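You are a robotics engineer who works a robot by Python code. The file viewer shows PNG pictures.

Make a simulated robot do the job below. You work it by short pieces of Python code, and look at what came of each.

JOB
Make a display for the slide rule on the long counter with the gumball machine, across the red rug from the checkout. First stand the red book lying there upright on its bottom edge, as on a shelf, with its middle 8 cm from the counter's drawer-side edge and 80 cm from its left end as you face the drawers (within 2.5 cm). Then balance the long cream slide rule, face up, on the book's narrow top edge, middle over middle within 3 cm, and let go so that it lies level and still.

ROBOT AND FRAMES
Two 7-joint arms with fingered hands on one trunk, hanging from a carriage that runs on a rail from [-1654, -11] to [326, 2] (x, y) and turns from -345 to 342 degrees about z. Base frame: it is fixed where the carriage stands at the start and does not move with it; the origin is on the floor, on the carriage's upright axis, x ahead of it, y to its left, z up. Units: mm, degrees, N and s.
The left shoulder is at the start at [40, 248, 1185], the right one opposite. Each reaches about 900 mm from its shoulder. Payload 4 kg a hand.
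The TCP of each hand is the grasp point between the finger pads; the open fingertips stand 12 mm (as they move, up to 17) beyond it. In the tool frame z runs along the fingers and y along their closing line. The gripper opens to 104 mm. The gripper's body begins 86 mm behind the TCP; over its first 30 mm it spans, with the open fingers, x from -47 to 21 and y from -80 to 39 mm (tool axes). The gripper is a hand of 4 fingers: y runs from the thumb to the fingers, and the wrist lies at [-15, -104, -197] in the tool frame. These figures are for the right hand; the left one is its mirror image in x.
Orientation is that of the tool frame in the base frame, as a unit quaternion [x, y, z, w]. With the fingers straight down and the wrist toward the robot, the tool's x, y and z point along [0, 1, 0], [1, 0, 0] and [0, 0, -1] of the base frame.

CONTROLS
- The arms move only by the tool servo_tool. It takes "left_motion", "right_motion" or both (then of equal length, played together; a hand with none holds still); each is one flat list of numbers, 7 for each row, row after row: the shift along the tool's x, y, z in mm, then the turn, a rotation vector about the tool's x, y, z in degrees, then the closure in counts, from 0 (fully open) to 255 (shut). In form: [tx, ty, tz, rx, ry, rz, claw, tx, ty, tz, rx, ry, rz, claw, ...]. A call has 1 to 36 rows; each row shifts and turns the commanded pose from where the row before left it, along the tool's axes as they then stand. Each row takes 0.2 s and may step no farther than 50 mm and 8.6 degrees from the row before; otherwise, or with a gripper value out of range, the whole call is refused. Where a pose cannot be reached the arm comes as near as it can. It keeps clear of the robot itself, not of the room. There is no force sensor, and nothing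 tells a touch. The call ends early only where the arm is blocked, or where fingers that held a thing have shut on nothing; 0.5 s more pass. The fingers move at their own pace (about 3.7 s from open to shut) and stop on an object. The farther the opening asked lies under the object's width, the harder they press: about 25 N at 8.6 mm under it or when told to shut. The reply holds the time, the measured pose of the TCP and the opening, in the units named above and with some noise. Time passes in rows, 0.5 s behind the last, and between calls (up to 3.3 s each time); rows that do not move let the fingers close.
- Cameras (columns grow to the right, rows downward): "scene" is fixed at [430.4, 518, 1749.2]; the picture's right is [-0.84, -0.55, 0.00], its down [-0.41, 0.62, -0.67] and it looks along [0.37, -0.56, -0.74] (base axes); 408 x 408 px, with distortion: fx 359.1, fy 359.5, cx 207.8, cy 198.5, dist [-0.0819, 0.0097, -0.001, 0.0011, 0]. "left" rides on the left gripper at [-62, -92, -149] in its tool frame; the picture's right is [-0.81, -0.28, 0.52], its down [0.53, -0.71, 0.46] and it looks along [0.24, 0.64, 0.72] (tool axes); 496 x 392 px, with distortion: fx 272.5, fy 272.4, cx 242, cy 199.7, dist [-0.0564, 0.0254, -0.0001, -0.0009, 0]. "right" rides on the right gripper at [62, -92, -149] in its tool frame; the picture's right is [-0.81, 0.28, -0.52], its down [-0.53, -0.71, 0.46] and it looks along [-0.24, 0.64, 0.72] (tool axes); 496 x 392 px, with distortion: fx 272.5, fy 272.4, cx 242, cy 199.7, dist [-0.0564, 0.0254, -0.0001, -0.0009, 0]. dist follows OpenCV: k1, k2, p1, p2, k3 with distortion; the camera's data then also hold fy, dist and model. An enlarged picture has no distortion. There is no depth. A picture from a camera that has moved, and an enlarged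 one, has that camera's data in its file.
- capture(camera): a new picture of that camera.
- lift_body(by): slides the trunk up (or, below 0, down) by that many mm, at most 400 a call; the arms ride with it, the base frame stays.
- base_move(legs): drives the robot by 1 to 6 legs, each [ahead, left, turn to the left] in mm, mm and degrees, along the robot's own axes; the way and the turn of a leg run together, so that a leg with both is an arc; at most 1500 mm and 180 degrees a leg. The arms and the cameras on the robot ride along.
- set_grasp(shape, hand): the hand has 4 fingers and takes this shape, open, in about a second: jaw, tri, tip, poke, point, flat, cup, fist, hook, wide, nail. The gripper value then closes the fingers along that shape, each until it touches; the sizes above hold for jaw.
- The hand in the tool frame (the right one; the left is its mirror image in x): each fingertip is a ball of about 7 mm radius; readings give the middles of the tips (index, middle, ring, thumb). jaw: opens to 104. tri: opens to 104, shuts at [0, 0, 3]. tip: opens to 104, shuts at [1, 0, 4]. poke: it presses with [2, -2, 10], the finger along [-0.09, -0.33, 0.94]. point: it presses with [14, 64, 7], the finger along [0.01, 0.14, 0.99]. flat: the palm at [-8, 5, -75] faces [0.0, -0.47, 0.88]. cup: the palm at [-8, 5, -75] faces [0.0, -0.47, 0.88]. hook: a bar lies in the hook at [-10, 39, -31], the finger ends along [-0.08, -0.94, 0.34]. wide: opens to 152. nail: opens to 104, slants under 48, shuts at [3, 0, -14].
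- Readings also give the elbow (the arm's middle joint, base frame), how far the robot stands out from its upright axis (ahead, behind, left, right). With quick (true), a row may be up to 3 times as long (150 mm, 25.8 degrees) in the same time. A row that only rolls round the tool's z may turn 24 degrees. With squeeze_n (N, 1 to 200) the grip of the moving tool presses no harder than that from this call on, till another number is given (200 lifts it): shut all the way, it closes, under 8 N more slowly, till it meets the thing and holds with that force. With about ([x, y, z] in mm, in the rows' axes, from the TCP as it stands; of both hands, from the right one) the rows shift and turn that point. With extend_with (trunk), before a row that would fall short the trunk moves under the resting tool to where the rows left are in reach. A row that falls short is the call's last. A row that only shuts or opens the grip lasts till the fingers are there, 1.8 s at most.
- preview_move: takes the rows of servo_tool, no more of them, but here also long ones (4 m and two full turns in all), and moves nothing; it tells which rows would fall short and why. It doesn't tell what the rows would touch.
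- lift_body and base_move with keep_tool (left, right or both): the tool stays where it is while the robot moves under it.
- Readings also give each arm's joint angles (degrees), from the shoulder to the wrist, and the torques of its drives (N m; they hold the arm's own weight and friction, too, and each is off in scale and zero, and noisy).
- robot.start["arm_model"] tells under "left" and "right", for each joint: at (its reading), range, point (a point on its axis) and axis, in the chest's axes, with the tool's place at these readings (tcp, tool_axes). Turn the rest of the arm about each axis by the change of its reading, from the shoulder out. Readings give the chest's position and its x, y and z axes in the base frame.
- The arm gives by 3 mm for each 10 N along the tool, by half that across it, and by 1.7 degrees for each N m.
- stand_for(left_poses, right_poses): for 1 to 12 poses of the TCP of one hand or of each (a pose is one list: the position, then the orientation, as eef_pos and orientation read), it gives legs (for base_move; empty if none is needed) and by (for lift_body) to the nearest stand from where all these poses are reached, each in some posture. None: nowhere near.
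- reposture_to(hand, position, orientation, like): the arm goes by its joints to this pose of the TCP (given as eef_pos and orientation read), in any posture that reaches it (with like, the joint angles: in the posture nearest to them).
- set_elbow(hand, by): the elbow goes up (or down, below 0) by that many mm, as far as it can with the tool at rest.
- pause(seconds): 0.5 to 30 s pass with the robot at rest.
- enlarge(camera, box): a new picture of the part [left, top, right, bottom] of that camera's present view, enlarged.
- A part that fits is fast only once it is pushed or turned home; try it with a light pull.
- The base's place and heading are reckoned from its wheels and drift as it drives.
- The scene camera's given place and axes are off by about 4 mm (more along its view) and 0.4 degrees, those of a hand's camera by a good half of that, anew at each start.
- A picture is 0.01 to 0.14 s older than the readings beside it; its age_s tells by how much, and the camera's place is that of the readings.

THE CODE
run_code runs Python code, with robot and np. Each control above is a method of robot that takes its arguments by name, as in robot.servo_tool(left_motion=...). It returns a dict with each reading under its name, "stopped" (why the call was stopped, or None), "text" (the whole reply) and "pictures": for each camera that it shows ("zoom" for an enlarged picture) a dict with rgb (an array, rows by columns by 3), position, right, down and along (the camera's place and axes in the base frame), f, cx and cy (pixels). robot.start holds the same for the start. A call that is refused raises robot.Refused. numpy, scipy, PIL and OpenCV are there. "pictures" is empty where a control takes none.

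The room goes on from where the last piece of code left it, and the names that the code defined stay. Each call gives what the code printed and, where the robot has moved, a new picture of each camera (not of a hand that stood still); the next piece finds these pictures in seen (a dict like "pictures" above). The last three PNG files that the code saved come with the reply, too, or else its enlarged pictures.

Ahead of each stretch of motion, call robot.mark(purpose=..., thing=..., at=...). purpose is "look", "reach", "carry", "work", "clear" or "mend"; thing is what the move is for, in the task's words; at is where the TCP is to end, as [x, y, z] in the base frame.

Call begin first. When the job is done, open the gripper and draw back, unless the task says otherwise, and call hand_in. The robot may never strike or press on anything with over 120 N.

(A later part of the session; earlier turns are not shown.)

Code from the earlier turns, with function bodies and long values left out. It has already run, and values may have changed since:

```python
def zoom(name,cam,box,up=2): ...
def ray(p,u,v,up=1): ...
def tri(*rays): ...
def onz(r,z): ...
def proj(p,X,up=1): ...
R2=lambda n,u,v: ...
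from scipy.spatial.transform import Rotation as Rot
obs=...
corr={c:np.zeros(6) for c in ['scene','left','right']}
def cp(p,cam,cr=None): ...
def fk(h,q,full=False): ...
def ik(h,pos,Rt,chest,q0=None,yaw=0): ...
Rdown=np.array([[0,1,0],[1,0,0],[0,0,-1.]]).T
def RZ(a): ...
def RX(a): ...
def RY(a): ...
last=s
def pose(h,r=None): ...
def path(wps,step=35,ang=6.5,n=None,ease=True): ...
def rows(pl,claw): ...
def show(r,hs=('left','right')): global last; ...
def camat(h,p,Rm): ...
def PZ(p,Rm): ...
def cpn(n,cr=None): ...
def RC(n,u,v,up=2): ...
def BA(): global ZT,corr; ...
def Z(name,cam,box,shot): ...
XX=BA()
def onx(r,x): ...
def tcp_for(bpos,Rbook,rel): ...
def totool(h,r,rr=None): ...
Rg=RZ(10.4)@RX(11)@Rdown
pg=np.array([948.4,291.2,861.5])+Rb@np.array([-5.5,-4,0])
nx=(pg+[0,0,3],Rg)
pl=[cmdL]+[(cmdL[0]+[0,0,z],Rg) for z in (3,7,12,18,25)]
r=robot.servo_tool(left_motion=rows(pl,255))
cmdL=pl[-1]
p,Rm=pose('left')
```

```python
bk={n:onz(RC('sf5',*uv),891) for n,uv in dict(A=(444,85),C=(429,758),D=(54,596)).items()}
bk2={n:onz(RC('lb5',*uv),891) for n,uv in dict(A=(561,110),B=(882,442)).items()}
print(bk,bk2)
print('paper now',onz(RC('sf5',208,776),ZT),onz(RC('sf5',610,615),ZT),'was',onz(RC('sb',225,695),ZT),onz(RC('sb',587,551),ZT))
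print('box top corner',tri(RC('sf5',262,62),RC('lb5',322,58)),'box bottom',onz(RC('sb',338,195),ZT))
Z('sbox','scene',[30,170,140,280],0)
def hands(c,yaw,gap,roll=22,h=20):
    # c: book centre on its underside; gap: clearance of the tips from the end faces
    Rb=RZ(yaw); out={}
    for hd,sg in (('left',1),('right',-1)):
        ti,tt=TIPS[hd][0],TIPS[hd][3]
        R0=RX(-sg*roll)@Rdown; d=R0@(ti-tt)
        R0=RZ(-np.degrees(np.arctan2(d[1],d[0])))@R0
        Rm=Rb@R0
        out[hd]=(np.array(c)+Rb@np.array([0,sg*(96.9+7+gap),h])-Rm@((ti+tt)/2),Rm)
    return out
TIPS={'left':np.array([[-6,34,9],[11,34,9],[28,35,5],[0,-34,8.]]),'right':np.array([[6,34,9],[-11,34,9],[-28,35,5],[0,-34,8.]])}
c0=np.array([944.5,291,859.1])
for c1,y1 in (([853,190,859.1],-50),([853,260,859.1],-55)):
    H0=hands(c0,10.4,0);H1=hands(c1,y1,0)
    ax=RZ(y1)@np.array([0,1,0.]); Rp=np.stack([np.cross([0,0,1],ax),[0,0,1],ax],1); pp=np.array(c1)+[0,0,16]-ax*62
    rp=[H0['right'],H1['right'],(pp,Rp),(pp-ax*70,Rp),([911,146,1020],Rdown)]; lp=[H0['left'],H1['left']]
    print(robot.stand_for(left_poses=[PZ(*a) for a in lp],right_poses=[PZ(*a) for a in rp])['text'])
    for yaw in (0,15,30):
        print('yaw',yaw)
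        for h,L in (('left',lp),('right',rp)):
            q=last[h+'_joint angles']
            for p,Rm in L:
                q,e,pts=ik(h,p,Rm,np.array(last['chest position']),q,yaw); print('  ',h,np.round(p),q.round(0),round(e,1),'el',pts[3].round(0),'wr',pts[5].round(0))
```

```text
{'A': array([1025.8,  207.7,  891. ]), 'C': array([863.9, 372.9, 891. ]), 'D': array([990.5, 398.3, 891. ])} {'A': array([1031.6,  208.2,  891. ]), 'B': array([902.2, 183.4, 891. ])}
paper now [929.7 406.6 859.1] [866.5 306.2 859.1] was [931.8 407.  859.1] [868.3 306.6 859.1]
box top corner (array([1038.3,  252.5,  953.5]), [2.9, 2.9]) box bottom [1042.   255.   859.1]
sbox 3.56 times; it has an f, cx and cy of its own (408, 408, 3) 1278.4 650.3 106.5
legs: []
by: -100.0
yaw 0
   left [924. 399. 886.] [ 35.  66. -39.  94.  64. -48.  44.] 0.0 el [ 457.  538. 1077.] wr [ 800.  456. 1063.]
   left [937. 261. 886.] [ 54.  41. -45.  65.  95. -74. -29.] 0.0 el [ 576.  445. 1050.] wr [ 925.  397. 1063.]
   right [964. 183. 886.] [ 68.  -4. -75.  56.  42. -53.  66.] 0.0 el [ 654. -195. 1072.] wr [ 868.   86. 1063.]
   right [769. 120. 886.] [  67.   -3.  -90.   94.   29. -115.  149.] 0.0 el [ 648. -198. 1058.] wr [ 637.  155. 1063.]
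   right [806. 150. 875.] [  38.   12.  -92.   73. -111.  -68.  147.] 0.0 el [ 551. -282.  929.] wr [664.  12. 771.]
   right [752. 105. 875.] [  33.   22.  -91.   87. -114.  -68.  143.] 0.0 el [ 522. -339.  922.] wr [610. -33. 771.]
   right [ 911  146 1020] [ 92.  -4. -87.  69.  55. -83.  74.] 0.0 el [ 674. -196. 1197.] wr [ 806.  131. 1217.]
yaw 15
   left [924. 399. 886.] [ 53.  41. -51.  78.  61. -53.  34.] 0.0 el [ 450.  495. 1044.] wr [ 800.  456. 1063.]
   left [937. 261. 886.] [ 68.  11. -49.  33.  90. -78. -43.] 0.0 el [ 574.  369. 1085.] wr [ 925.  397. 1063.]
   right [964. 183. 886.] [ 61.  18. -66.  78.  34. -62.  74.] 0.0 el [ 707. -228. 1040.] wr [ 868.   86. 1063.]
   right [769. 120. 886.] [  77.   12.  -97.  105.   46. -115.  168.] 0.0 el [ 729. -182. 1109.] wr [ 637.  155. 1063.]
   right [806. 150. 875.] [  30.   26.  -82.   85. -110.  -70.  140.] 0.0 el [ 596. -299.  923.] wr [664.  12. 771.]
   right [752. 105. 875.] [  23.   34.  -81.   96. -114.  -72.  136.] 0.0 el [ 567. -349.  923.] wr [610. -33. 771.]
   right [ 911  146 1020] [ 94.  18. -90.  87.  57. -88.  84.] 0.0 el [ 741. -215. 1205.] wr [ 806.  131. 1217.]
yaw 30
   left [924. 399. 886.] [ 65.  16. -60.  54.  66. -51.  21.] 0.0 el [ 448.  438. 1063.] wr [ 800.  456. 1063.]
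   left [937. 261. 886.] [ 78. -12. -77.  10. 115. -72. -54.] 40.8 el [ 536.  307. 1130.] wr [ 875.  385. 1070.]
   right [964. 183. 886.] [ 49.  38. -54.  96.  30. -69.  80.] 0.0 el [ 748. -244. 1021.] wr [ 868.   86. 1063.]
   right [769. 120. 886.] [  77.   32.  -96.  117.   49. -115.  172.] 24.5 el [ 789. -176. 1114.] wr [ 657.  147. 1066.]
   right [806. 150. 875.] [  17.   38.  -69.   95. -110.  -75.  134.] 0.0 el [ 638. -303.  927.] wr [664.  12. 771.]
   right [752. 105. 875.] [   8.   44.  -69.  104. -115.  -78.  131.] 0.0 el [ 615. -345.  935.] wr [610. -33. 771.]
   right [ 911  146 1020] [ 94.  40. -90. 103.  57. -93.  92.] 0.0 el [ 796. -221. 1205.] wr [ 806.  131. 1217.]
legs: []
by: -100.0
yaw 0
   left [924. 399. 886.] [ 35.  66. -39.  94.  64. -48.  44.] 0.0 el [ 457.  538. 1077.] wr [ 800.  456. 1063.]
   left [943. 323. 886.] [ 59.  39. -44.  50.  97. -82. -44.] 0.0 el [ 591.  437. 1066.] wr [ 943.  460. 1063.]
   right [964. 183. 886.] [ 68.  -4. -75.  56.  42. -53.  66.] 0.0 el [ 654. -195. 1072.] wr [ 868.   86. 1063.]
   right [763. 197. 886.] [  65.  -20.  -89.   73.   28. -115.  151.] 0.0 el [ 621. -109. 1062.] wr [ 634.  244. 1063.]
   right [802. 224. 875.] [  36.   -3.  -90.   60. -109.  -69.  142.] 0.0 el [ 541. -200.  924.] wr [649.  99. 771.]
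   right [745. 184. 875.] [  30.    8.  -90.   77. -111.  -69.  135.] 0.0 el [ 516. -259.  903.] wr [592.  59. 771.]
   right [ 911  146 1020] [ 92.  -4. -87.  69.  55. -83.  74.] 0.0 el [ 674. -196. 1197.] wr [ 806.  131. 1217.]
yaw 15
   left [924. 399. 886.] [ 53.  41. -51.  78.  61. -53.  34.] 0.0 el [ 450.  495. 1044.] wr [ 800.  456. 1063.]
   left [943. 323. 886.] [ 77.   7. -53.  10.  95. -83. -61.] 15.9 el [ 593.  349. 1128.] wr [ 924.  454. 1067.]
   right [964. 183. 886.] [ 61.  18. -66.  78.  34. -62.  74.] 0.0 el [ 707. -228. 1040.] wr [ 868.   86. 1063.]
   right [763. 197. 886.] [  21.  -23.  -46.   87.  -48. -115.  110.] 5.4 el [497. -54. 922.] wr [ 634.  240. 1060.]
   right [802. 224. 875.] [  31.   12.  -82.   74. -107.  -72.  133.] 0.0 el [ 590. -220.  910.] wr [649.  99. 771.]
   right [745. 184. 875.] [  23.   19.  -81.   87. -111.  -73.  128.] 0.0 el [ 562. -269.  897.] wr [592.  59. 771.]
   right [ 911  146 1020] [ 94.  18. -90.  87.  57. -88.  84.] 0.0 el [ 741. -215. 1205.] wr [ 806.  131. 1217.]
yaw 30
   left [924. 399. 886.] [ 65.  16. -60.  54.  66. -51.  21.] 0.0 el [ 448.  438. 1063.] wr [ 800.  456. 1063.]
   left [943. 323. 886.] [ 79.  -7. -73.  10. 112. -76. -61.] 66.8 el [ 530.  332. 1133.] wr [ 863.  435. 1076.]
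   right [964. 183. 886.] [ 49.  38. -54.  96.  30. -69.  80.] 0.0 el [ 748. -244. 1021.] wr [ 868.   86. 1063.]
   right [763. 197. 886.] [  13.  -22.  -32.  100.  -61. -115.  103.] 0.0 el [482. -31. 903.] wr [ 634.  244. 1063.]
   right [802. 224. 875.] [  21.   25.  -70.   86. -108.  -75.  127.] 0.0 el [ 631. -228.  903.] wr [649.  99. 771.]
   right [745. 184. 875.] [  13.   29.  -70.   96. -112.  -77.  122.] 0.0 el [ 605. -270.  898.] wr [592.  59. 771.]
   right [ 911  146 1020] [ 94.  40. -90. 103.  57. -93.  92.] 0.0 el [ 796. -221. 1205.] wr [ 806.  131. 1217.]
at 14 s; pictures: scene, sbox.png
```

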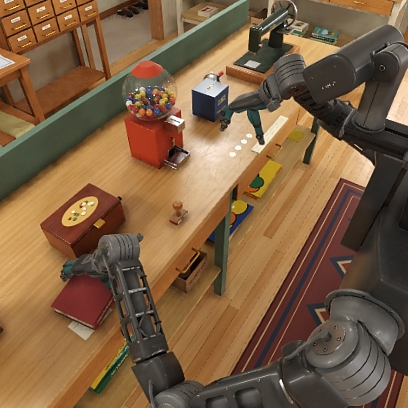

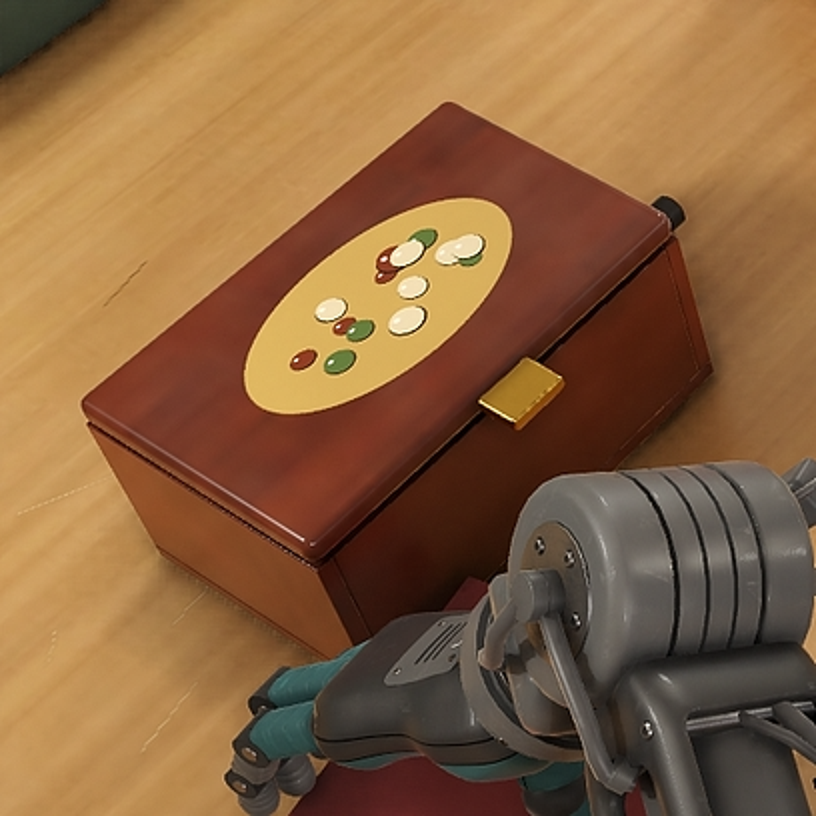

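```python
r=robot.capture(camera='left'); print(r['text'][:300])
Z('lb6','left',[110,50,470,392],6)
Z('sf6','scene',[45,240,135,330],0)
print('tab',[onz(RC('sbox',*p),953) for p in [(517,421),(563,377)]],'lid',[onz(RC('sbox',*p),953) for p in [(313,549),(670,222),(450,101),(82,402)]])
print('stamp',tri(RC('sm',146,150),RC('lm',394,92),RC('rm',545,52)))
def Rpitch(yaw,b):  # tool y's heading yaw; tool z leaned by b toward that heading
    return RZ(yaw)@RY(-b)@Rdown
def clamp(c,yaw,gl,gr,psi,h=19,bl=-32,br=33):
    Rb=RZ(yaw); c=np.array(c,float)
    Rl=Rpitch(yaw+90,bl); Rr=Rpitch(yaw+90+psi,br)
    pl_=c+Rb@np.array([0,96.9+7+gl,h])-Rl@TIPS['left'][:3].mean(0)
    pr_=c+Rb@np.array([0,-(96.9+7+gr),h])-Rr@TIPS['right'][3]
    return {'left':(pl_,Rl),'right':(pr_,Rr)}
c1=[853,190,859.1];y1=-58
Hs=[clamp(c0,10.4,0,0,-22),clamp((c0+c1)/2,-24,0,0,-11),clamp(c1,y1,0,0,0)]
ax=RZ(y1)@np.array([0,1,0.]); Rp=Rpitch(y1+90,88); pp=np.array(c1)+[0,0,16]-ax*57
rp=[H['right'] for H in Hs]+[(pp-ax*55,Rpitch(y1+90,75)),(pp,Rp),([860,150,990],Rpitch(20,45)),([911,146,1020],Rdown)]; lp=[H['left'] for H in Hs]
print(robot.stand_for(left_poses=[PZ(*a) for a in lp],right_poses=[PZ(*a) for a in rp])['text'])
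for yaw in (0,10,15):
    print('yaw',yaw)
    for h,L in (('left',lp),('right',rp)):
        q=last[h+'_joint angles']
        for p,Rm in L:
            q,e,pts=ik(h,p,Rm,np.array(last['chest position']),q,yaw); print('  ',h,np.round(p),q.round(0),round(e,1),'el',pts[3].round(0),'wr',pts[5].round(0))
```

```text
taken
lb6 1.10 times; it has an f, cx and cy of its own (388, 496, 3) 299.0 206.7 169.7
sf6 4.30 times; it has an f, cx and cy of its own (408, 408, 3) 1545.6 723.1 -177.6
tab [array([1021.4,  168. ,  953. ]), array([1022. ,  142.1,  953. ])] lid [array([1041.6,  253.6,  953. ]), array([1043.5,   57. ,  953. ]), array([1172.4,   56.6,  953. ]), array([1170.5,  254.9,  953. ])]
stamp (array([902.3, -42.2, 928.9]), [1.3, 1.0, 0.7])
legs: None
by: None
yaw 0
   left [941. 371. 903.] [ 77.  49. -78.  70.  77. -91. 120.] 0.0 el [ 583.  475. 1137.] wr [ 923.  383. 1125.]
   left [941. 308. 903.] [ 78.  44. -80.  70.  76. -89.  92.] 0.0 el [ 603.  452. 1137.] wr [ 934.  329. 1125.]
   left [926. 222. 903.] [ 79.  37. -82.  73.  77. -87.  67.] 0.0 el [ 626.  420. 1137.] wr [ 931.  244. 1125.]
   right [968. 212. 903.] [ 62. -13. -45.  28. 100. -48. -77.] 0.0 el [ 638. -152. 1061.] wr [ 944.   18. 1012.]
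   right [870. 165. 903.] [ 49.  16. -68.  92.  31. -30.  20.] 0.0 el [ 600. -311.  983.] wr [ 771.   -3. 1012.]
   right [785. 148. 903.] [ 31.  13. -67. 112. -14. -59.  50.] 0.0 el [ 530. -293.  916.] wr [ 628.   32. 1012.]
   right [758. 131. 875.] [ 24.  20. -80.  97. -99. -52. 119.] 0.0 el [ 484. -329.  898.] wr [581.   3. 825.]
   right [805. 160. 875.] [  34.    9.  -87.   74. -108.  -67.  137.] 0.0 el [ 534. -266.  915.] wr [642.  41. 778.]
   right [860 150 990] [ 40.   7. -66. 106. -26. -64.  60.] 0.0 el [ 572. -259.  944.] wr [ 665.   63. 1056.]
   right [ 911  146 1020] [ 92.  -4. -87.  69.  55. -83.  74.] 0.0 el [ 674. -196. 1197.] wr [ 806.  131. 1217.]
yaw 10
   left [941. 371. 903.] [ 79.  29. -78.  54.  74. -92. 114.] 0.0 el [ 574.  435. 1134.] wr [ 923.  383. 1125.]
   left [941. 308. 903.] [ 79.  24. -79.  53.  73. -89.  84.] 0.0 el [ 590.  409. 1134.] wr [ 934.  329. 1125.]
   left [926. 222. 903.] [ 80.  18. -81.  56.  75. -87.  60.] 0.0 el [ 605.  379. 1134.] wr [ 931.  244. 1125.]
   right [968. 212. 903.] [ 54.   6. -47.  55.  94. -43. -60.] 0.0 el [ 668. -202. 1010.] wr [ 944.   18. 1012.]
   right [870. 165. 903.] [ 41.  27. -59. 102.  25. -33.  25.] 0.0 el [ 623. -320.  967.] wr [ 771.   -3. 1012.]
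   right [785. 148. 903.] [ 23.  19. -58. 119. -18. -62.  50.] 0.0 el [ 547. -294.  903.] wr [ 628.   32. 1012.]
   right [758. 131. 875.] [ 17.  27. -74. 103. -99. -56. 116.] 0.0 el [ 514. -336.  898.] wr [581.   3. 825.]
   right [805. 160. 875.] [  29.   18.  -81.   82. -107.  -69.  132.] 0.0 el [ 563. -277.  909.] wr [642.  41. 778.]
   right [860 150 990] [ 32.  13. -57. 113. -30. -67.  57.] 0.0 el [ 585. -253.  920.] wr [ 665.   63. 1056.]
   right [ 911  146 1020] [ 93.  11. -89.  82.  56. -86.  81.] 0.0 el [ 720. -211. 1203.] wr [ 806.  131. 1217.]
yaw 15
   left [941. 371. 903.] [ 79.  18. -75.  42.  70. -92. 108.] 0.0 el [ 571.  402. 1133.] wr [ 923.  383. 1125.]
   left [941. 308. 903.] [ 80.  13. -76.  42.  70. -89.  79.] 0.0 el [ 584.  376. 1134.] wr [ 934.  329. 1125.]
   left [926. 222. 903.] [ 80.   8. -79.  46.  72. -87.  54.] 0.0 el [ 594.  348. 1134.] wr [ 931.  244. 1125.]
   right [968. 212. 903.] [ 50.  14. -44.  63.  91. -42. -55.] 0.0 el [ 680. -216.  995.] wr [ 944.   18. 1012.]
   right [870. 165. 903.] [ 36.  32. -54. 106.  22. -35.  27.] 0.0 el [ 633. -324.  962.] wr [ 771.   -3. 1012.]
   right [785. 148. 903.] [ 19.  22. -54. 123. -20. -64.  50.] 0.0 el [ 554. -294.  898.] wr [ 628.   32. 1012.]
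   right [758. 131. 875.] [ 14.  30. -70. 105. -99. -58. 115.] 0.0 el [ 529. -338.  900.] wr [581.   3. 825.]
   right [805. 160. 875.] [  26.   22.  -77.   85. -107.  -70.  130.] 0.0 el [ 576. -281.  907.] wr [642.  41. 778.]
   right [860 150 990] [ 27.  16. -51. 117. -32. -68.  55.] 0.0 el [ 589. -249.  910.] wr [ 665.   63. 1056.]
   right [ 911  146 1020] [ 94.  18. -90.  87.  57. -88.  84.] 0.0 el [ 741. -215. 1205.] wr [ 806.  131. 1217.]
at 17 s; pictures: scene, lb6.png, sf6.png
```

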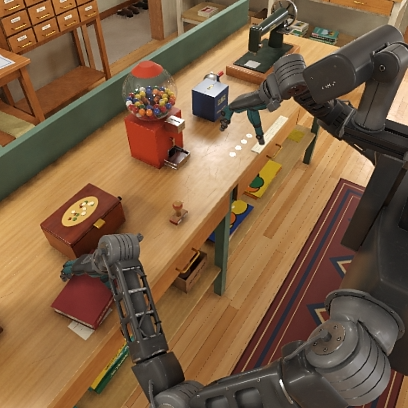

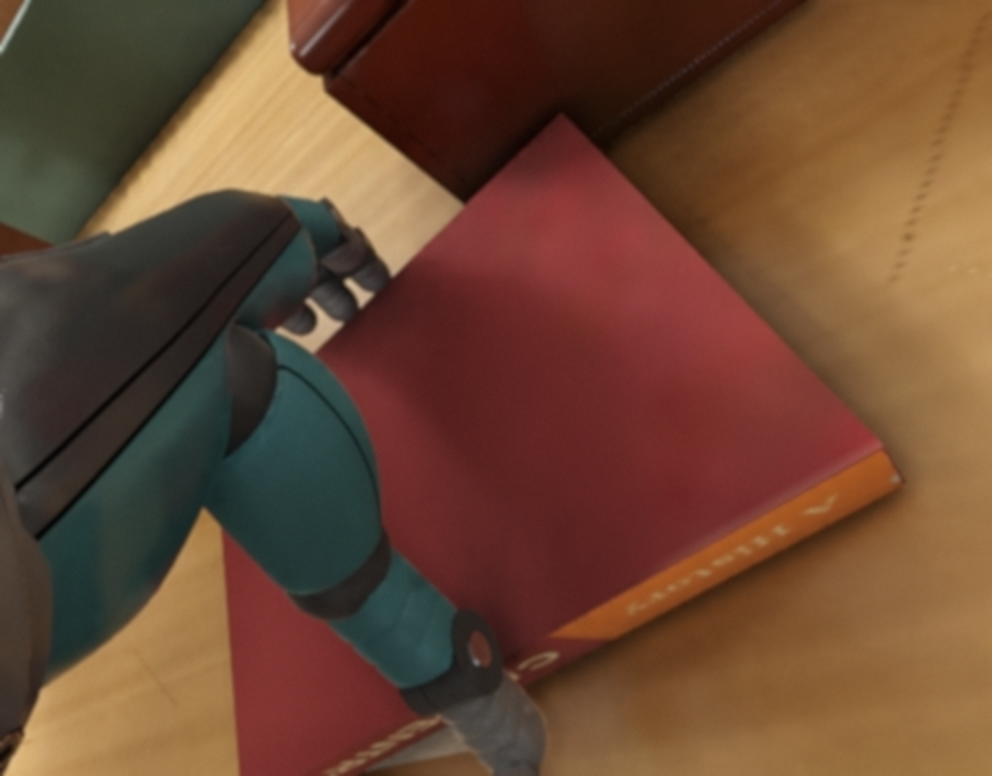

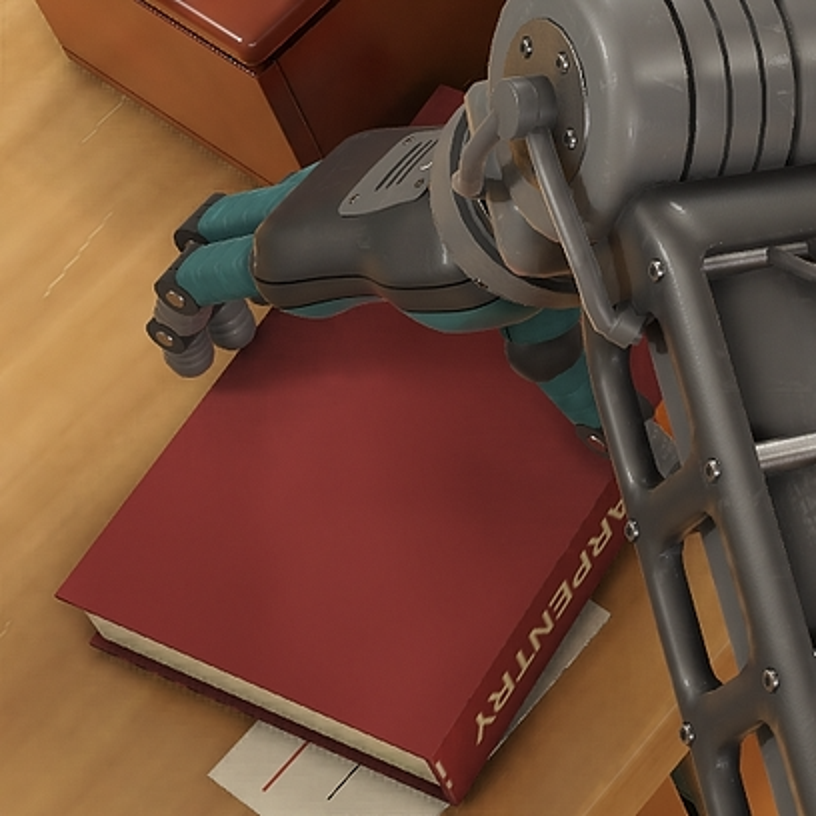

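```python
print('book',onz(RC('lb6',562,113),891),onz(RC('lb6',885,446),891))
c0=np.array([944.8,290.4,859.1]); y0=11.0
Hs=[clamp(c0,y0,0,0,-33),clamp((c0+c1)/2,-24,0,0,-15),clamp(c1,y1,0,0,3)]
rp=[H['right'] for H in Hs]+[(pp-ax*55,Rpitch(y1+90,75)),(pp,Rp),(np.array([860,150,990]),Rpitch(20,45)),(np.array([911,146,1020]),Rpitch(0,0))]; lp=[H['left'] for H in Hs]
pl0=pose('left')
print(robot.preview_move(left_motion=rows([pl0,(pl0[0]+[0,0,50],pl0[1]),(lp[0][0]+[0,10,40],lp[0][1])]+lp,120))['text'])
print(robot.preview_move(right_motion=rows([pose('right'),(rp[0][0]+[-10,-20,60],rp[0][1])]+rp,120))['text'])
for i,a in enumerate(rp): print('R',i,robot.stand_for(right_poses=[PZ(*a)])['text'].replace('\n',' '))
for i,a in enumerate(lp): print('L',i,robot.stand_for(left_poses=[PZ(*a)])['text'].replace('\n',' '))
```

```text
book [1030.2  208.4  891. ] [902.6 183.2 891. ]
every row is in reach
left fingertips at the last pose, as now bent (base frame): [[988.0, 254.0, 870.0], [977.0, 267.0, 868.0], [971.0, 283.0, 872.0], [877.0, 192.0, 949.0]]
every row is in reach
right fingertips at the last pose, as now bent (base frame): [[969.0, 151.0, 1016.0], [970.0, 134.0, 1015.0], [970.0, 117.0, 1019.0], [852.0, 145.0, 1017.0]]
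R 0 legs: [[0.0, 0.0, 30.0]] by: 0.0
R 1 legs: [] by: 0.0
R 2 legs: [] by: 0.0
R 3 legs: [] by: 0.0
R 4 legs: [] by: -100.0
R 5 legs: [] by: 0.0
R 6 legs: [[0.0, 0.0, 15.0]] by: 0.0
L 0 legs: [[0.0, 0.0, -15.0]] by: 0.0
L 1 legs: [[0.0, 0.0, -15.0]] by: 0.0
L 2 legs: [[0.0, 0.0, -15.0]] by: 0.0
at 20 s; pictures: scene
```

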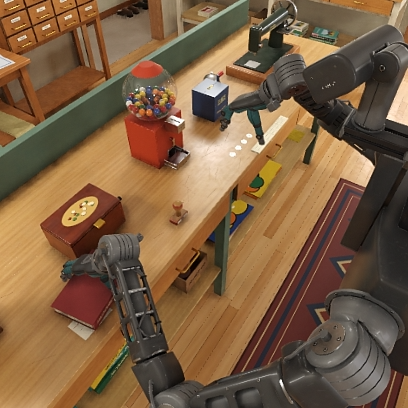

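```python
print('lb3',onz(RC('lb3',520,60),891),onz(RC('lb3',842,400),891))
obs['A3']=[('lb3',520,60),('sb3',402,177)]
obs['A6']=[('lb6',562,113),('sf6',444,85)]
obs['A'].append(('lb3',520,60)); obs['B'].append(('lb3',842,400)); obs['B0'].append(('lb3',872,448)); obs['O'].append(('lb3',481,613)); obs['O0'].append(('lb3',556,624))
XX=BA()
print({k:XX[k].tolist() for k in ('A','B','C','D','B0','O','A3','A6','pap2','pap3','n1','n2','n4','r1b','r2b')})
zb=np.mean([XX[k][2] for k in 'ABCD']);print(zb)
print('now scene',{n:onz(RC('sf6',*uv),zb) for n,uv in dict(A=(444,85),C=(429,758),D=(54,596)).items()},'left',onz(RC('lb6',562,113),zb),onz(RC('lb6',885,446),zb))
print('left end',[onz(RC('le2',*p),ZT) for p in [(377,275),(358,470),(334,770)]])
print('edge',[onz(RC('lb2',*p),ZT) for p in [(420,770),(690,723),(990,679)]])
print('right corner',onz(RC('se',630,337),ZT))
print({k:v.round(2) for k,v in corr.items() if k[-1].isdigit()})
```

```text
lb3 [1033.8  208.4  891. ] [905.2 184.9 891. ]
{'scene': array([ 0.04, -0.28,  3.89,  0.05,  0.22,  0.11]), 'left': array([-2.13,  1.31, -0.48,  0.13, -0.36,  0.04]), 'right': array([ 0.44,  0.07,  2.04,  0.18,  0.2 , -0.03]), 'drift': array([0.88, 0.14, 0.07])} ZT 860.8 rms 0.42 max 1.9
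{'A': [1031.0, 208.5, 892.6], 'B': [903.7, 185.4, 893.0], 'C': [869.1, 375.3, 892.8], 'D': [996.1, 399.3, 893.5], 'B0': [903.6, 185.8, 860.8], 'O': [889.8, 260.6, 892.3], 'A3': [1031.5, 208.8, 892.5], 'A6': [1027.2, 208.7, 894.2], 'pap2': [869.5, 406.5, 860.7], 'pap3': [870.4, 307.3, 860.7], 'n1': [854.8, -472.1, 866.3], 'n2': [855.5, -545.9, 866.3], 'n4': [856.3, -619.8, 866.3], 'r1b': [871.4, -459.0, 860.8], 'r2b': [837.3, -460.0, 860.8]}
892.9749999999999
now scene {'A': array([1027.7,  208.6,  893. ]), 'C': array([865.5, 373.8, 893. ]), 'D': array([992.3, 399.2, 893. ])} left [1028.9  208.8  893. ] [902.2 183.9 893. ]
left end [array([1041.4,  949.9,  860.8]), array([971.7, 950.1, 860.8]), array([877.7, 946.1, 860.8])]
edge [array([830.5, 399.6, 860.8]), array([833.4, 295. , 860.8]), array([833.8, 215.6, 860.8])]
right corner [  853.2 -1542.2   860.8]
{'left0': array([-0.01,  0.03, -0.  , -0.02,  0.02,  0.  ]), 'left1': array([-0.13, -0.32,  0.09,  0.08, -0.02,  0.02]), 'left2': array([-0.2 , -0.18,  0.14,  0.02, -0.05, -0.02]), 'left3': array([ 0.28,  0.76, -0.33, -0.04,  0.03,  0.01]), 'left6': array([ 0.01,  0.09,  0.03, -0.01, -0.  ,  0.  ]), 'right0': array([-0.04,  0.02,  0.08,  0.03, -0.01,  0.  ]), 'right1': array([ 0.06, -0.02, -0.04, -0.01,  0.03, -0.01])}
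at 20 s; pictures: none, as the robot has not moved
```

```python
c0=np.array([947.3,291.3,861.0]); y0=10.9
kw=dict(bl=-32,br=30)
Ha=clamp(c0+[0,0,45],y0,14,16,-30,**kw); Hb=clamp(c0,y0,8,8,-30,**kw)
pl0=pose('left'); pr0=pose('right'); N=22
Lp=path([pl0,(pl0[0]+[0,0,30],pl0[1])],n=2,ease=False)
Lp+=path([Lp[-1],(np.array([935,325,960]),Rpitch(50,-14)),Ha['left'],Hb['left']],step=20,ang=6,n=N-2)[1:]
Rpth=path([pr0,(np.array([890,60,1050]),Rpitch(42,20)),Ha['right'],Hb['right']],step=25,ang=6,n=N)
lm=rows(Lp,[10,10]+[163]*(N-2)); rm=rows(Rpth,120)
for m in (lm,rm):
    a=np.array(m).reshape(-1,7); print(np.linalg.norm(a[:,:3],axis=1).max(),np.linalg.norm(a[:,3:6],axis=1).max())
pv=robot.preview_move(left_motion=lm,right_motion=rm); print(pv['text'])
if 'every row is in reach' in pv['text']:
    robot.mark(purpose='mend',thing='red book',at=[float(x) for x in Hb['right'][0].round()])
    r=robot.servo_tool(left_motion=lm,right_motion=rm); show(r)
    cmd={'left':Lp[-1],'right':Rpth[-1]}
    def dev():
        for h in ('left','right'):
            p,Rm=pose(h); print(h,'dev',(p-cmd[h][0]).round(1),np.degrees(Rot.from_matrix(Rm@cmd[h][1].T).as_rotvec()).round(2),'tips',[(p+Rm@np.array(t)).round(1).tolist() for t in last[h+'_fingertips']])
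    dev()
    Z('s7','scene',[30,190,190,350],0)
```

```text
17.864203452715152 9.238186510349312
34.526024706009814 6.269391118761056
every row is in reach
left fingertips at the last pose, as now bent (base frame): [[936.0, 447.0, 873.0], [919.0, 442.0, 871.0], [903.0, 442.0, 874.0], [954.0, 322.0, 951.0]]
right fingertips at the last pose, as now bent (base frame): [[988.0, 255.0, 929.0], [1005.0, 251.0, 929.0], [1020.0, 244.0, 932.0], [960.0, 157.0, 872.0]]
Traceback (most recent call last):
  File "code28", line 14, in <module>
    r=robot.servo_tool(left_motion=lm,right_motion=rm); show(r)
Refused: row 13 steps farther than a row can; nothing moved
at 22 s; pictures: scene
```

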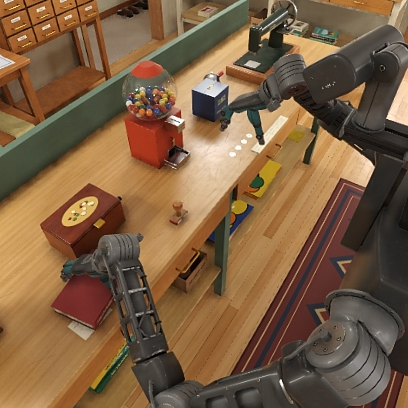

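```python
def clamp(c,yaw,gl,gr,psi,h=19,bl=-32,br=30,ol=1,orr=-3):
    Rb=RZ(yaw); c=np.array(c,float)
    Rl=Rpitch(yaw+90,bl); Rr=Rpitch(yaw+90+psi,br)
    pl_=c+Rb@np.array([ol,96.9+7+gl,h])-Rl@TIPS['left'][:3].mean(0)
    pr_=c+Rb@np.array([orr,-(96.9+7+gr),h])-Rr@TIPS['right'][3]
    return {'left':(pl_,Rl),'right':(pr_,Rr)}
def dev(hs=('left','right')):
    for h in hs:
        p,Rm=pose(h); print(h,'dev',(p-cmd[h][0]).round(1),np.degrees(Rot.from_matrix(Rm@cmd[h][1].T).as_rotvec()).round(2),'tips',[(p+Rm@np.array(t)).round(1).tolist() for t in last[h+'_fingertips']])
def mx(m):
    a=np.array(m).reshape(-1,7); return len(a),np.linalg.norm(a[:,:3],axis=1).max().round(1),np.linalg.norm(a[:,3:6],axis=1).max().round(2)
Ha=clamp(c0+[0,0,45],y0,14,16,-30); Hb=clamp(c0,y0,8,8,-30); N=25
Lp=path([pl0,(pl0[0]+[0,0,30],pl0[1])],n=2,ease=False)
Lp+=path([Lp[-1],(np.array([935,325,960]),Rpitch(50,-14)),Ha['left'],Hb['left']],step=20,ang=6,n=N-2)[1:]
Rpth=path([pr0,(np.array([890,60,1050]),Rpitch(42,20)),Ha['right'],Hb['right']],step=25,ang=6,n=N)
lm=rows(Lp,[10,10]+[163]*(N-2)); rm=rows(Rpth,120); print(mx(lm),mx(rm))
robot.mark(purpose='mend',thing='red book',at=[float(x) for x in Hb['right'][0].round()])
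r=robot.servo_tool(left_motion=lm,right_motion=rm); show(r)
cmd={'left':Lp[-1],'right':Rpth[-1]}
dev()
Z('s7','scene',[30,190,190,350],0)
```

```text
(25, np.float64(15.6), np.float64(8.1)) (25, np.float64(30.2), np.float64(5.56))
t 27.3 stopped None base [310.7, 3.7, 0.0] chest [312.4, 1.1, 1185.8]
left [943.6, 378.8, 905.7] [-0.091, 0.957, -0.273, 0.024] gap 54.8 wide 
  tips [[-6.6, 34.1, 4.4], [11.0, 34.4, 4.1], [27.2, 34.9, -0.1], [0.4, -34.6, 3.8]] 
  q [53.1, 35.7, -30.3, 68.2, 42.6, -109.1, 109.0] 
  tau [17.73, 3.89, 4.02, 6.34, -0.19, -0.13, 0.23] elbow [583.5, 429.8, 1044.2]
right [973.8, 204.3, 903.4] [0.16, 0.952, 0.256, 0.042] gap 54.5 jaw 
  tips [[6.6, 34.5, 4.3], [-11.1, 34.0, 3.1], [-26.9, 34.5, 0.2], [0.1, -34.9, 2.9]] 
  q [65.2, -3.5, -68.4, 42.8, 109.1, -33.3, -58.8] 
  tau [29.07, -3.34, 5.05, 4.65, 0.33, 0.41, -0.1] elbow [651.2, -195.2, 1059.0]
left dev [ 0.9 -0.   1. ] [ 0.13  0.24 -0.1 ] tips [[945.0, 406.2, 884.0], [927.6, 403.3, 884.1], [911.2, 402.9, 887.5], [949.1, 347.9, 920.7]]
right dev [-0.  -0.6 -0.5] [0.12 0.08 0.05] tips [[978.0, 236.7, 917.0], [994.4, 229.9, 917.7], [1009.0, 223.8, 920.5], [964.3, 177.2, 883.4]]
s7 2.44 times; it has an f, cx and cy of its own (408, 408, 3) 877.0 451.4 22.2
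at 27 s; pictures: scene, right, left, s7.png
```

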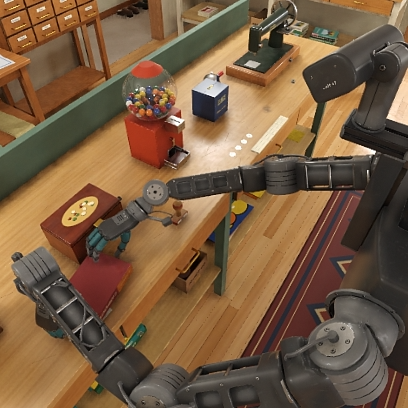

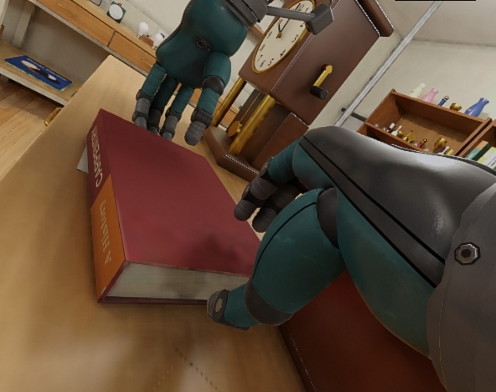

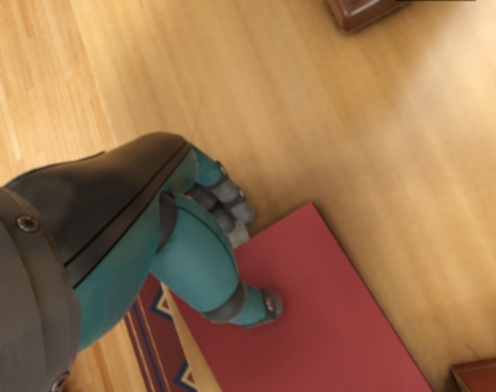

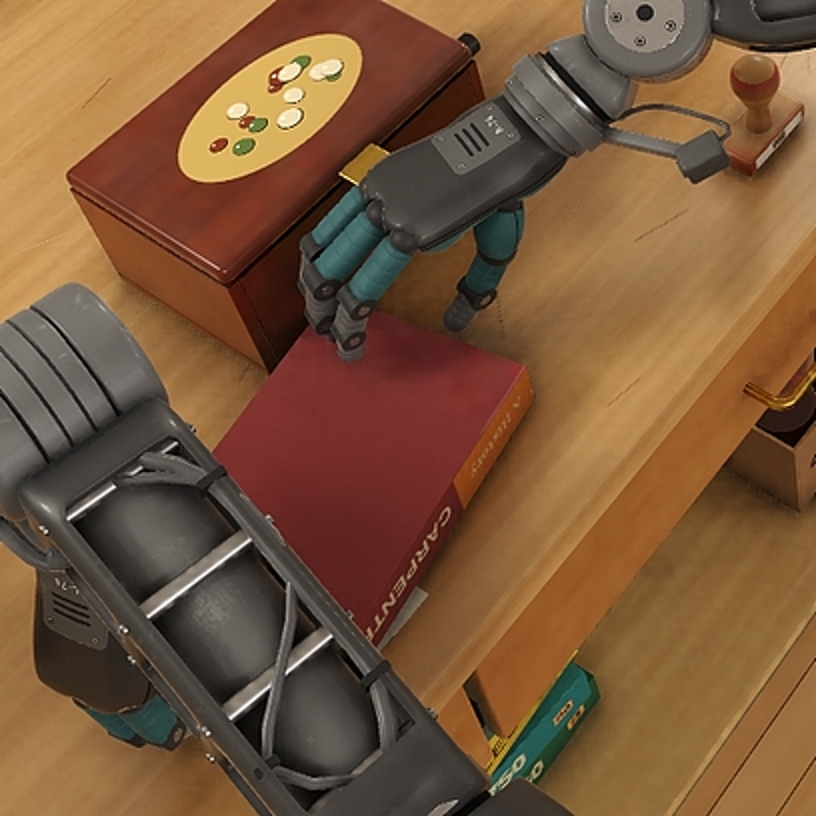

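```python
Z('rc7','right',[70,25,160,100],7)
TIPS={h:np.array(last[h+'_fingertips']) for h in ('left','right')}
def clamp(c,yaw,gl,gr,psi,h=17,bl=-32,br=30,ol=2,orr=-2):
    Rb=RZ(yaw); c=np.array(c,float)
    Rl=Rpitch(yaw+94,bl); Rr=Rpitch(yaw+90+psi,br)
    pl_=c+Rb@np.array([ol,96.9+7+gl,h])-Rl@TIPS['left'][:3].mean(0)
    pr_=c+Rb@np.array([orr,-(96.9+7+gr),h])-Rr@TIPS['right'][3]
    return {'left':(pl_,Rl),'right':(pr_,Rr)}
def both(Hl,cl=163,cr=120):
    global cmd
    r=robot.servo_tool(left_motion=rows([cmd['left']]+[H['left'] for H in Hl],cl),right_motion=rows([cmd['right']]+[H['right'] for H in Hl],cr))
    cmd=dict(Hl[-1]); show(r); dev(); return r
robot.mark(purpose='reach',thing='red book',at=[float(x) for x in clamp(c0,y0,-5,-5,-30)['right'][0].round()])
r=both([clamp(c0,y0,g,g,-30) for g in (5,0,-3,-5.5)])
Z('rb8','right',[70,90,330,350],8)
```

```text
rc7 4.91 times; it has an f, cx and cy of its own (388, 496, 3) 1338.0 885.3 882.8
t 28.5 stopped None base [310.7, 3.7, 0.0] chest [312.5, 1.0, 1185.5]
left [949.0, 367.2, 898.5] [-0.126, 0.954, -0.271, 0.035] gap 55.7 wide 
  tips [[-6.4, 35.2, 4.5], [11.4, 35.8, 3.4], [27.3, 36.2, -0.3], [0.4, -34.6, 3.8]] 
  q [52.9, 33.8, -30.2, 67.6, 41.2, -109.3, 113.9] 
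  tau [17.88, 1.93, 3.74, 7.05, 0.46, 0.13, 0.06] elbow [590.9, 418.2, 1039.7]
right [973.8, 219.3, 896.9] [0.16, 0.953, 0.254, 0.044] gap 56.5 jaw 
  tips [[6.6, 34.5, 4.3], [-11.1, 34.0, 3.1], [-26.9, 34.5, 0.2], [-0.9, -38.2, 3.9]] 
  q [67.0, -7.0, -71.8, 36.9, 115.6, -32.4, -63.3] 
  tau [28.06, -7.06, 4.4, 4.87, 0.64, 0.21, 0.11] elbow [648.7, -178.8, 1072.0]
left dev [ 1.   3.  -0.1] [0.26 0.16 0.12] tips [[948.0, 395.5, 876.2], [930.5, 391.9, 876.8], [914.6, 390.0, 879.8], [956.8, 336.7, 913.5]]
right dev [ 0.3 -2.2 -1.1] [-0.17 -0.1  -0.  ] tips [[978.0, 251.8, 910.3], [994.4, 245.0, 911.2], [1009.0, 238.9, 914.0], [964.5, 189.5, 874.5]]
rb8 1.45 times; it has an f, cx and cy of its own (388, 496, 3) 396.2 310.9 163.2
at 28 s; pictures: scene, right, left, rc7.png, rb8.png
```

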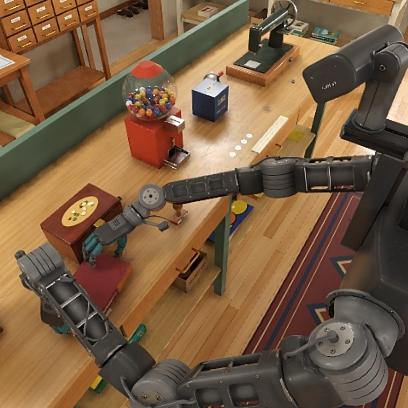

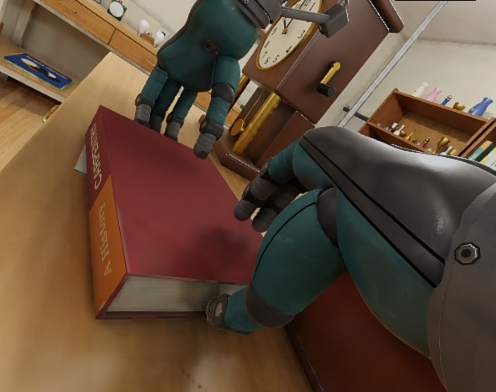

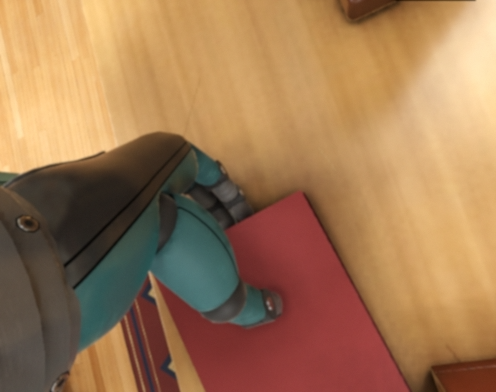

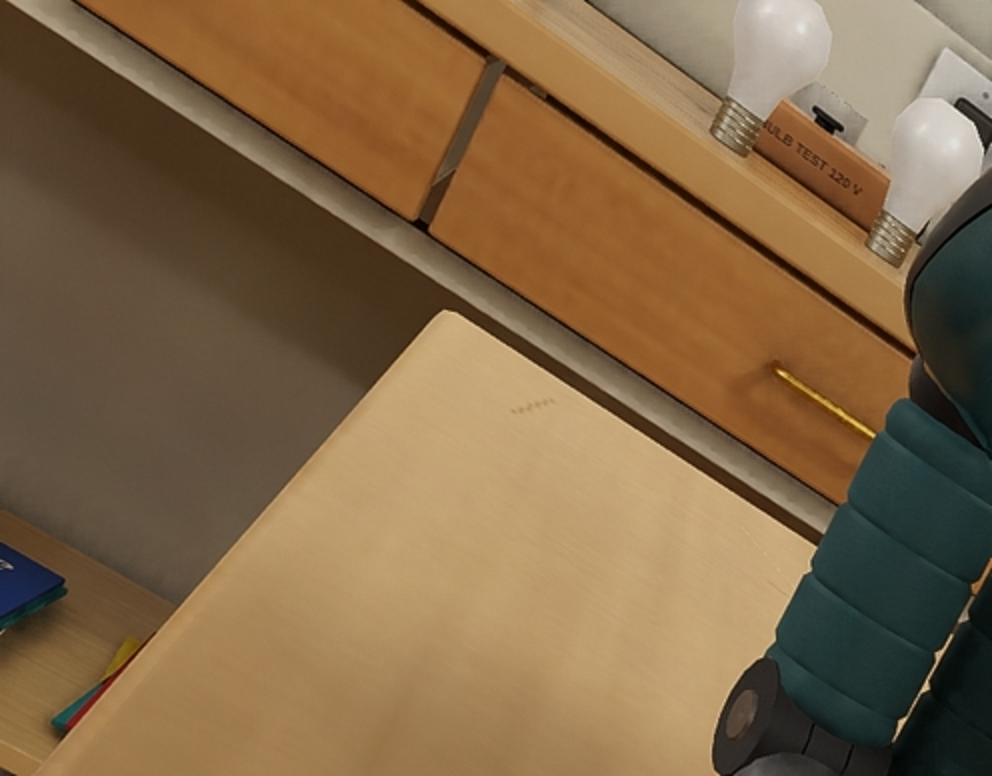

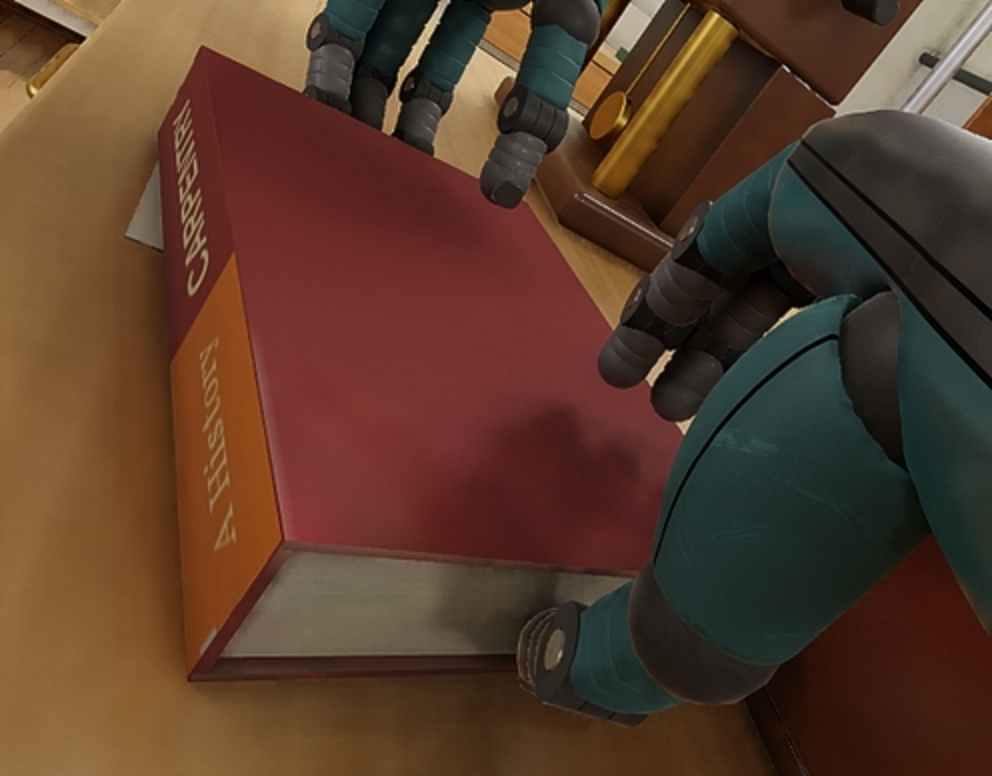

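```python
print('left corner from right cam',onz(RC('rc7',450,309),ZT),onz(RC('rc7',810,540),ZT))
c1=np.array([856,192,861.0]); y1=-58
robot.mark(purpose='carry',thing='red book',at=[float(x) for x in clamp(c1,y1,-6.5,-6.5,0)['right'][0].round()])
r=both([clamp(c0+[-z*0.15,0,z],y0,-6.5,-6.5,-30) for z in (2,7,13,18)])
Z('rb9','right',[70,90,330,350],9)
Z('s9','scene',[40,225,160,345],0)
```

```text
left corner from right cam [835.7 935.4 860.8] [934.6 941.6 860.8]
t 29.8 stopped None base [310.7, 3.7, 0.0] chest [312.3, 2.2, 1184.0]
left [944.8, 366.6, 914.9] [-0.126, 0.954, -0.269, 0.033] gap 55.8 wide 
  tips [[-6.4, 35.2, 4.5], [11.4, 35.8, 3.4], [26.4, 35.2, -0.2], [0.4, -34.6, 3.8]] 
  q [53.8, 34.2, -29.7, 69.2, 41.6, -111.6, 114.3] 
  tau [18.68, 1.33, 4.22, 8.07, 1.1, 0.18, 0.19] elbow [593.3, 421.3, 1046.5]
right [972.2, 219.7, 913.2] [0.161, 0.953, 0.253, 0.045] gap 56.1 jaw 
  tips [[6.6, 34.5, 4.3], [-11.1, 34.0, 3.1], [-26.9, 34.5, 0.2], [-1.2, -37.1, 2.9]] 
  q [71.9, -4.3, -82.0, 41.1, 125.5, -28.8, -61.4] 
  tau [30.11, -8.6, 7.83, 4.91, 1.19, 0.36, 0.15] elbow [657.0, -192.0, 1088.9]
left dev [-0.7  3.4 -1.7] [0.45 0.41 0.07] tips [[943.7, 395.0, 892.7], [926.3, 391.4, 893.4], [911.4, 388.9, 896.8], [952.6, 336.1, 929.7]]
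right dev [ 1.6 -2.7 -2.8] [-0.29 -0.16 -0.14] tips [[976.5, 252.2, 926.6], [992.9, 245.4, 927.4], [1007.4, 239.2, 930.3], [963.3, 190.2, 892.3]]
rb9 1.45 times; it has an f, cx and cy of its own (388, 496, 3) 396.2 310.9 163.2
s9 3.24 times; it has an f, cx and cy of its own (408, 408, 3) 1163.2 563.1 -84.6
at 30 s; pictures: scene, right, left, rb9.png, s9.png
```

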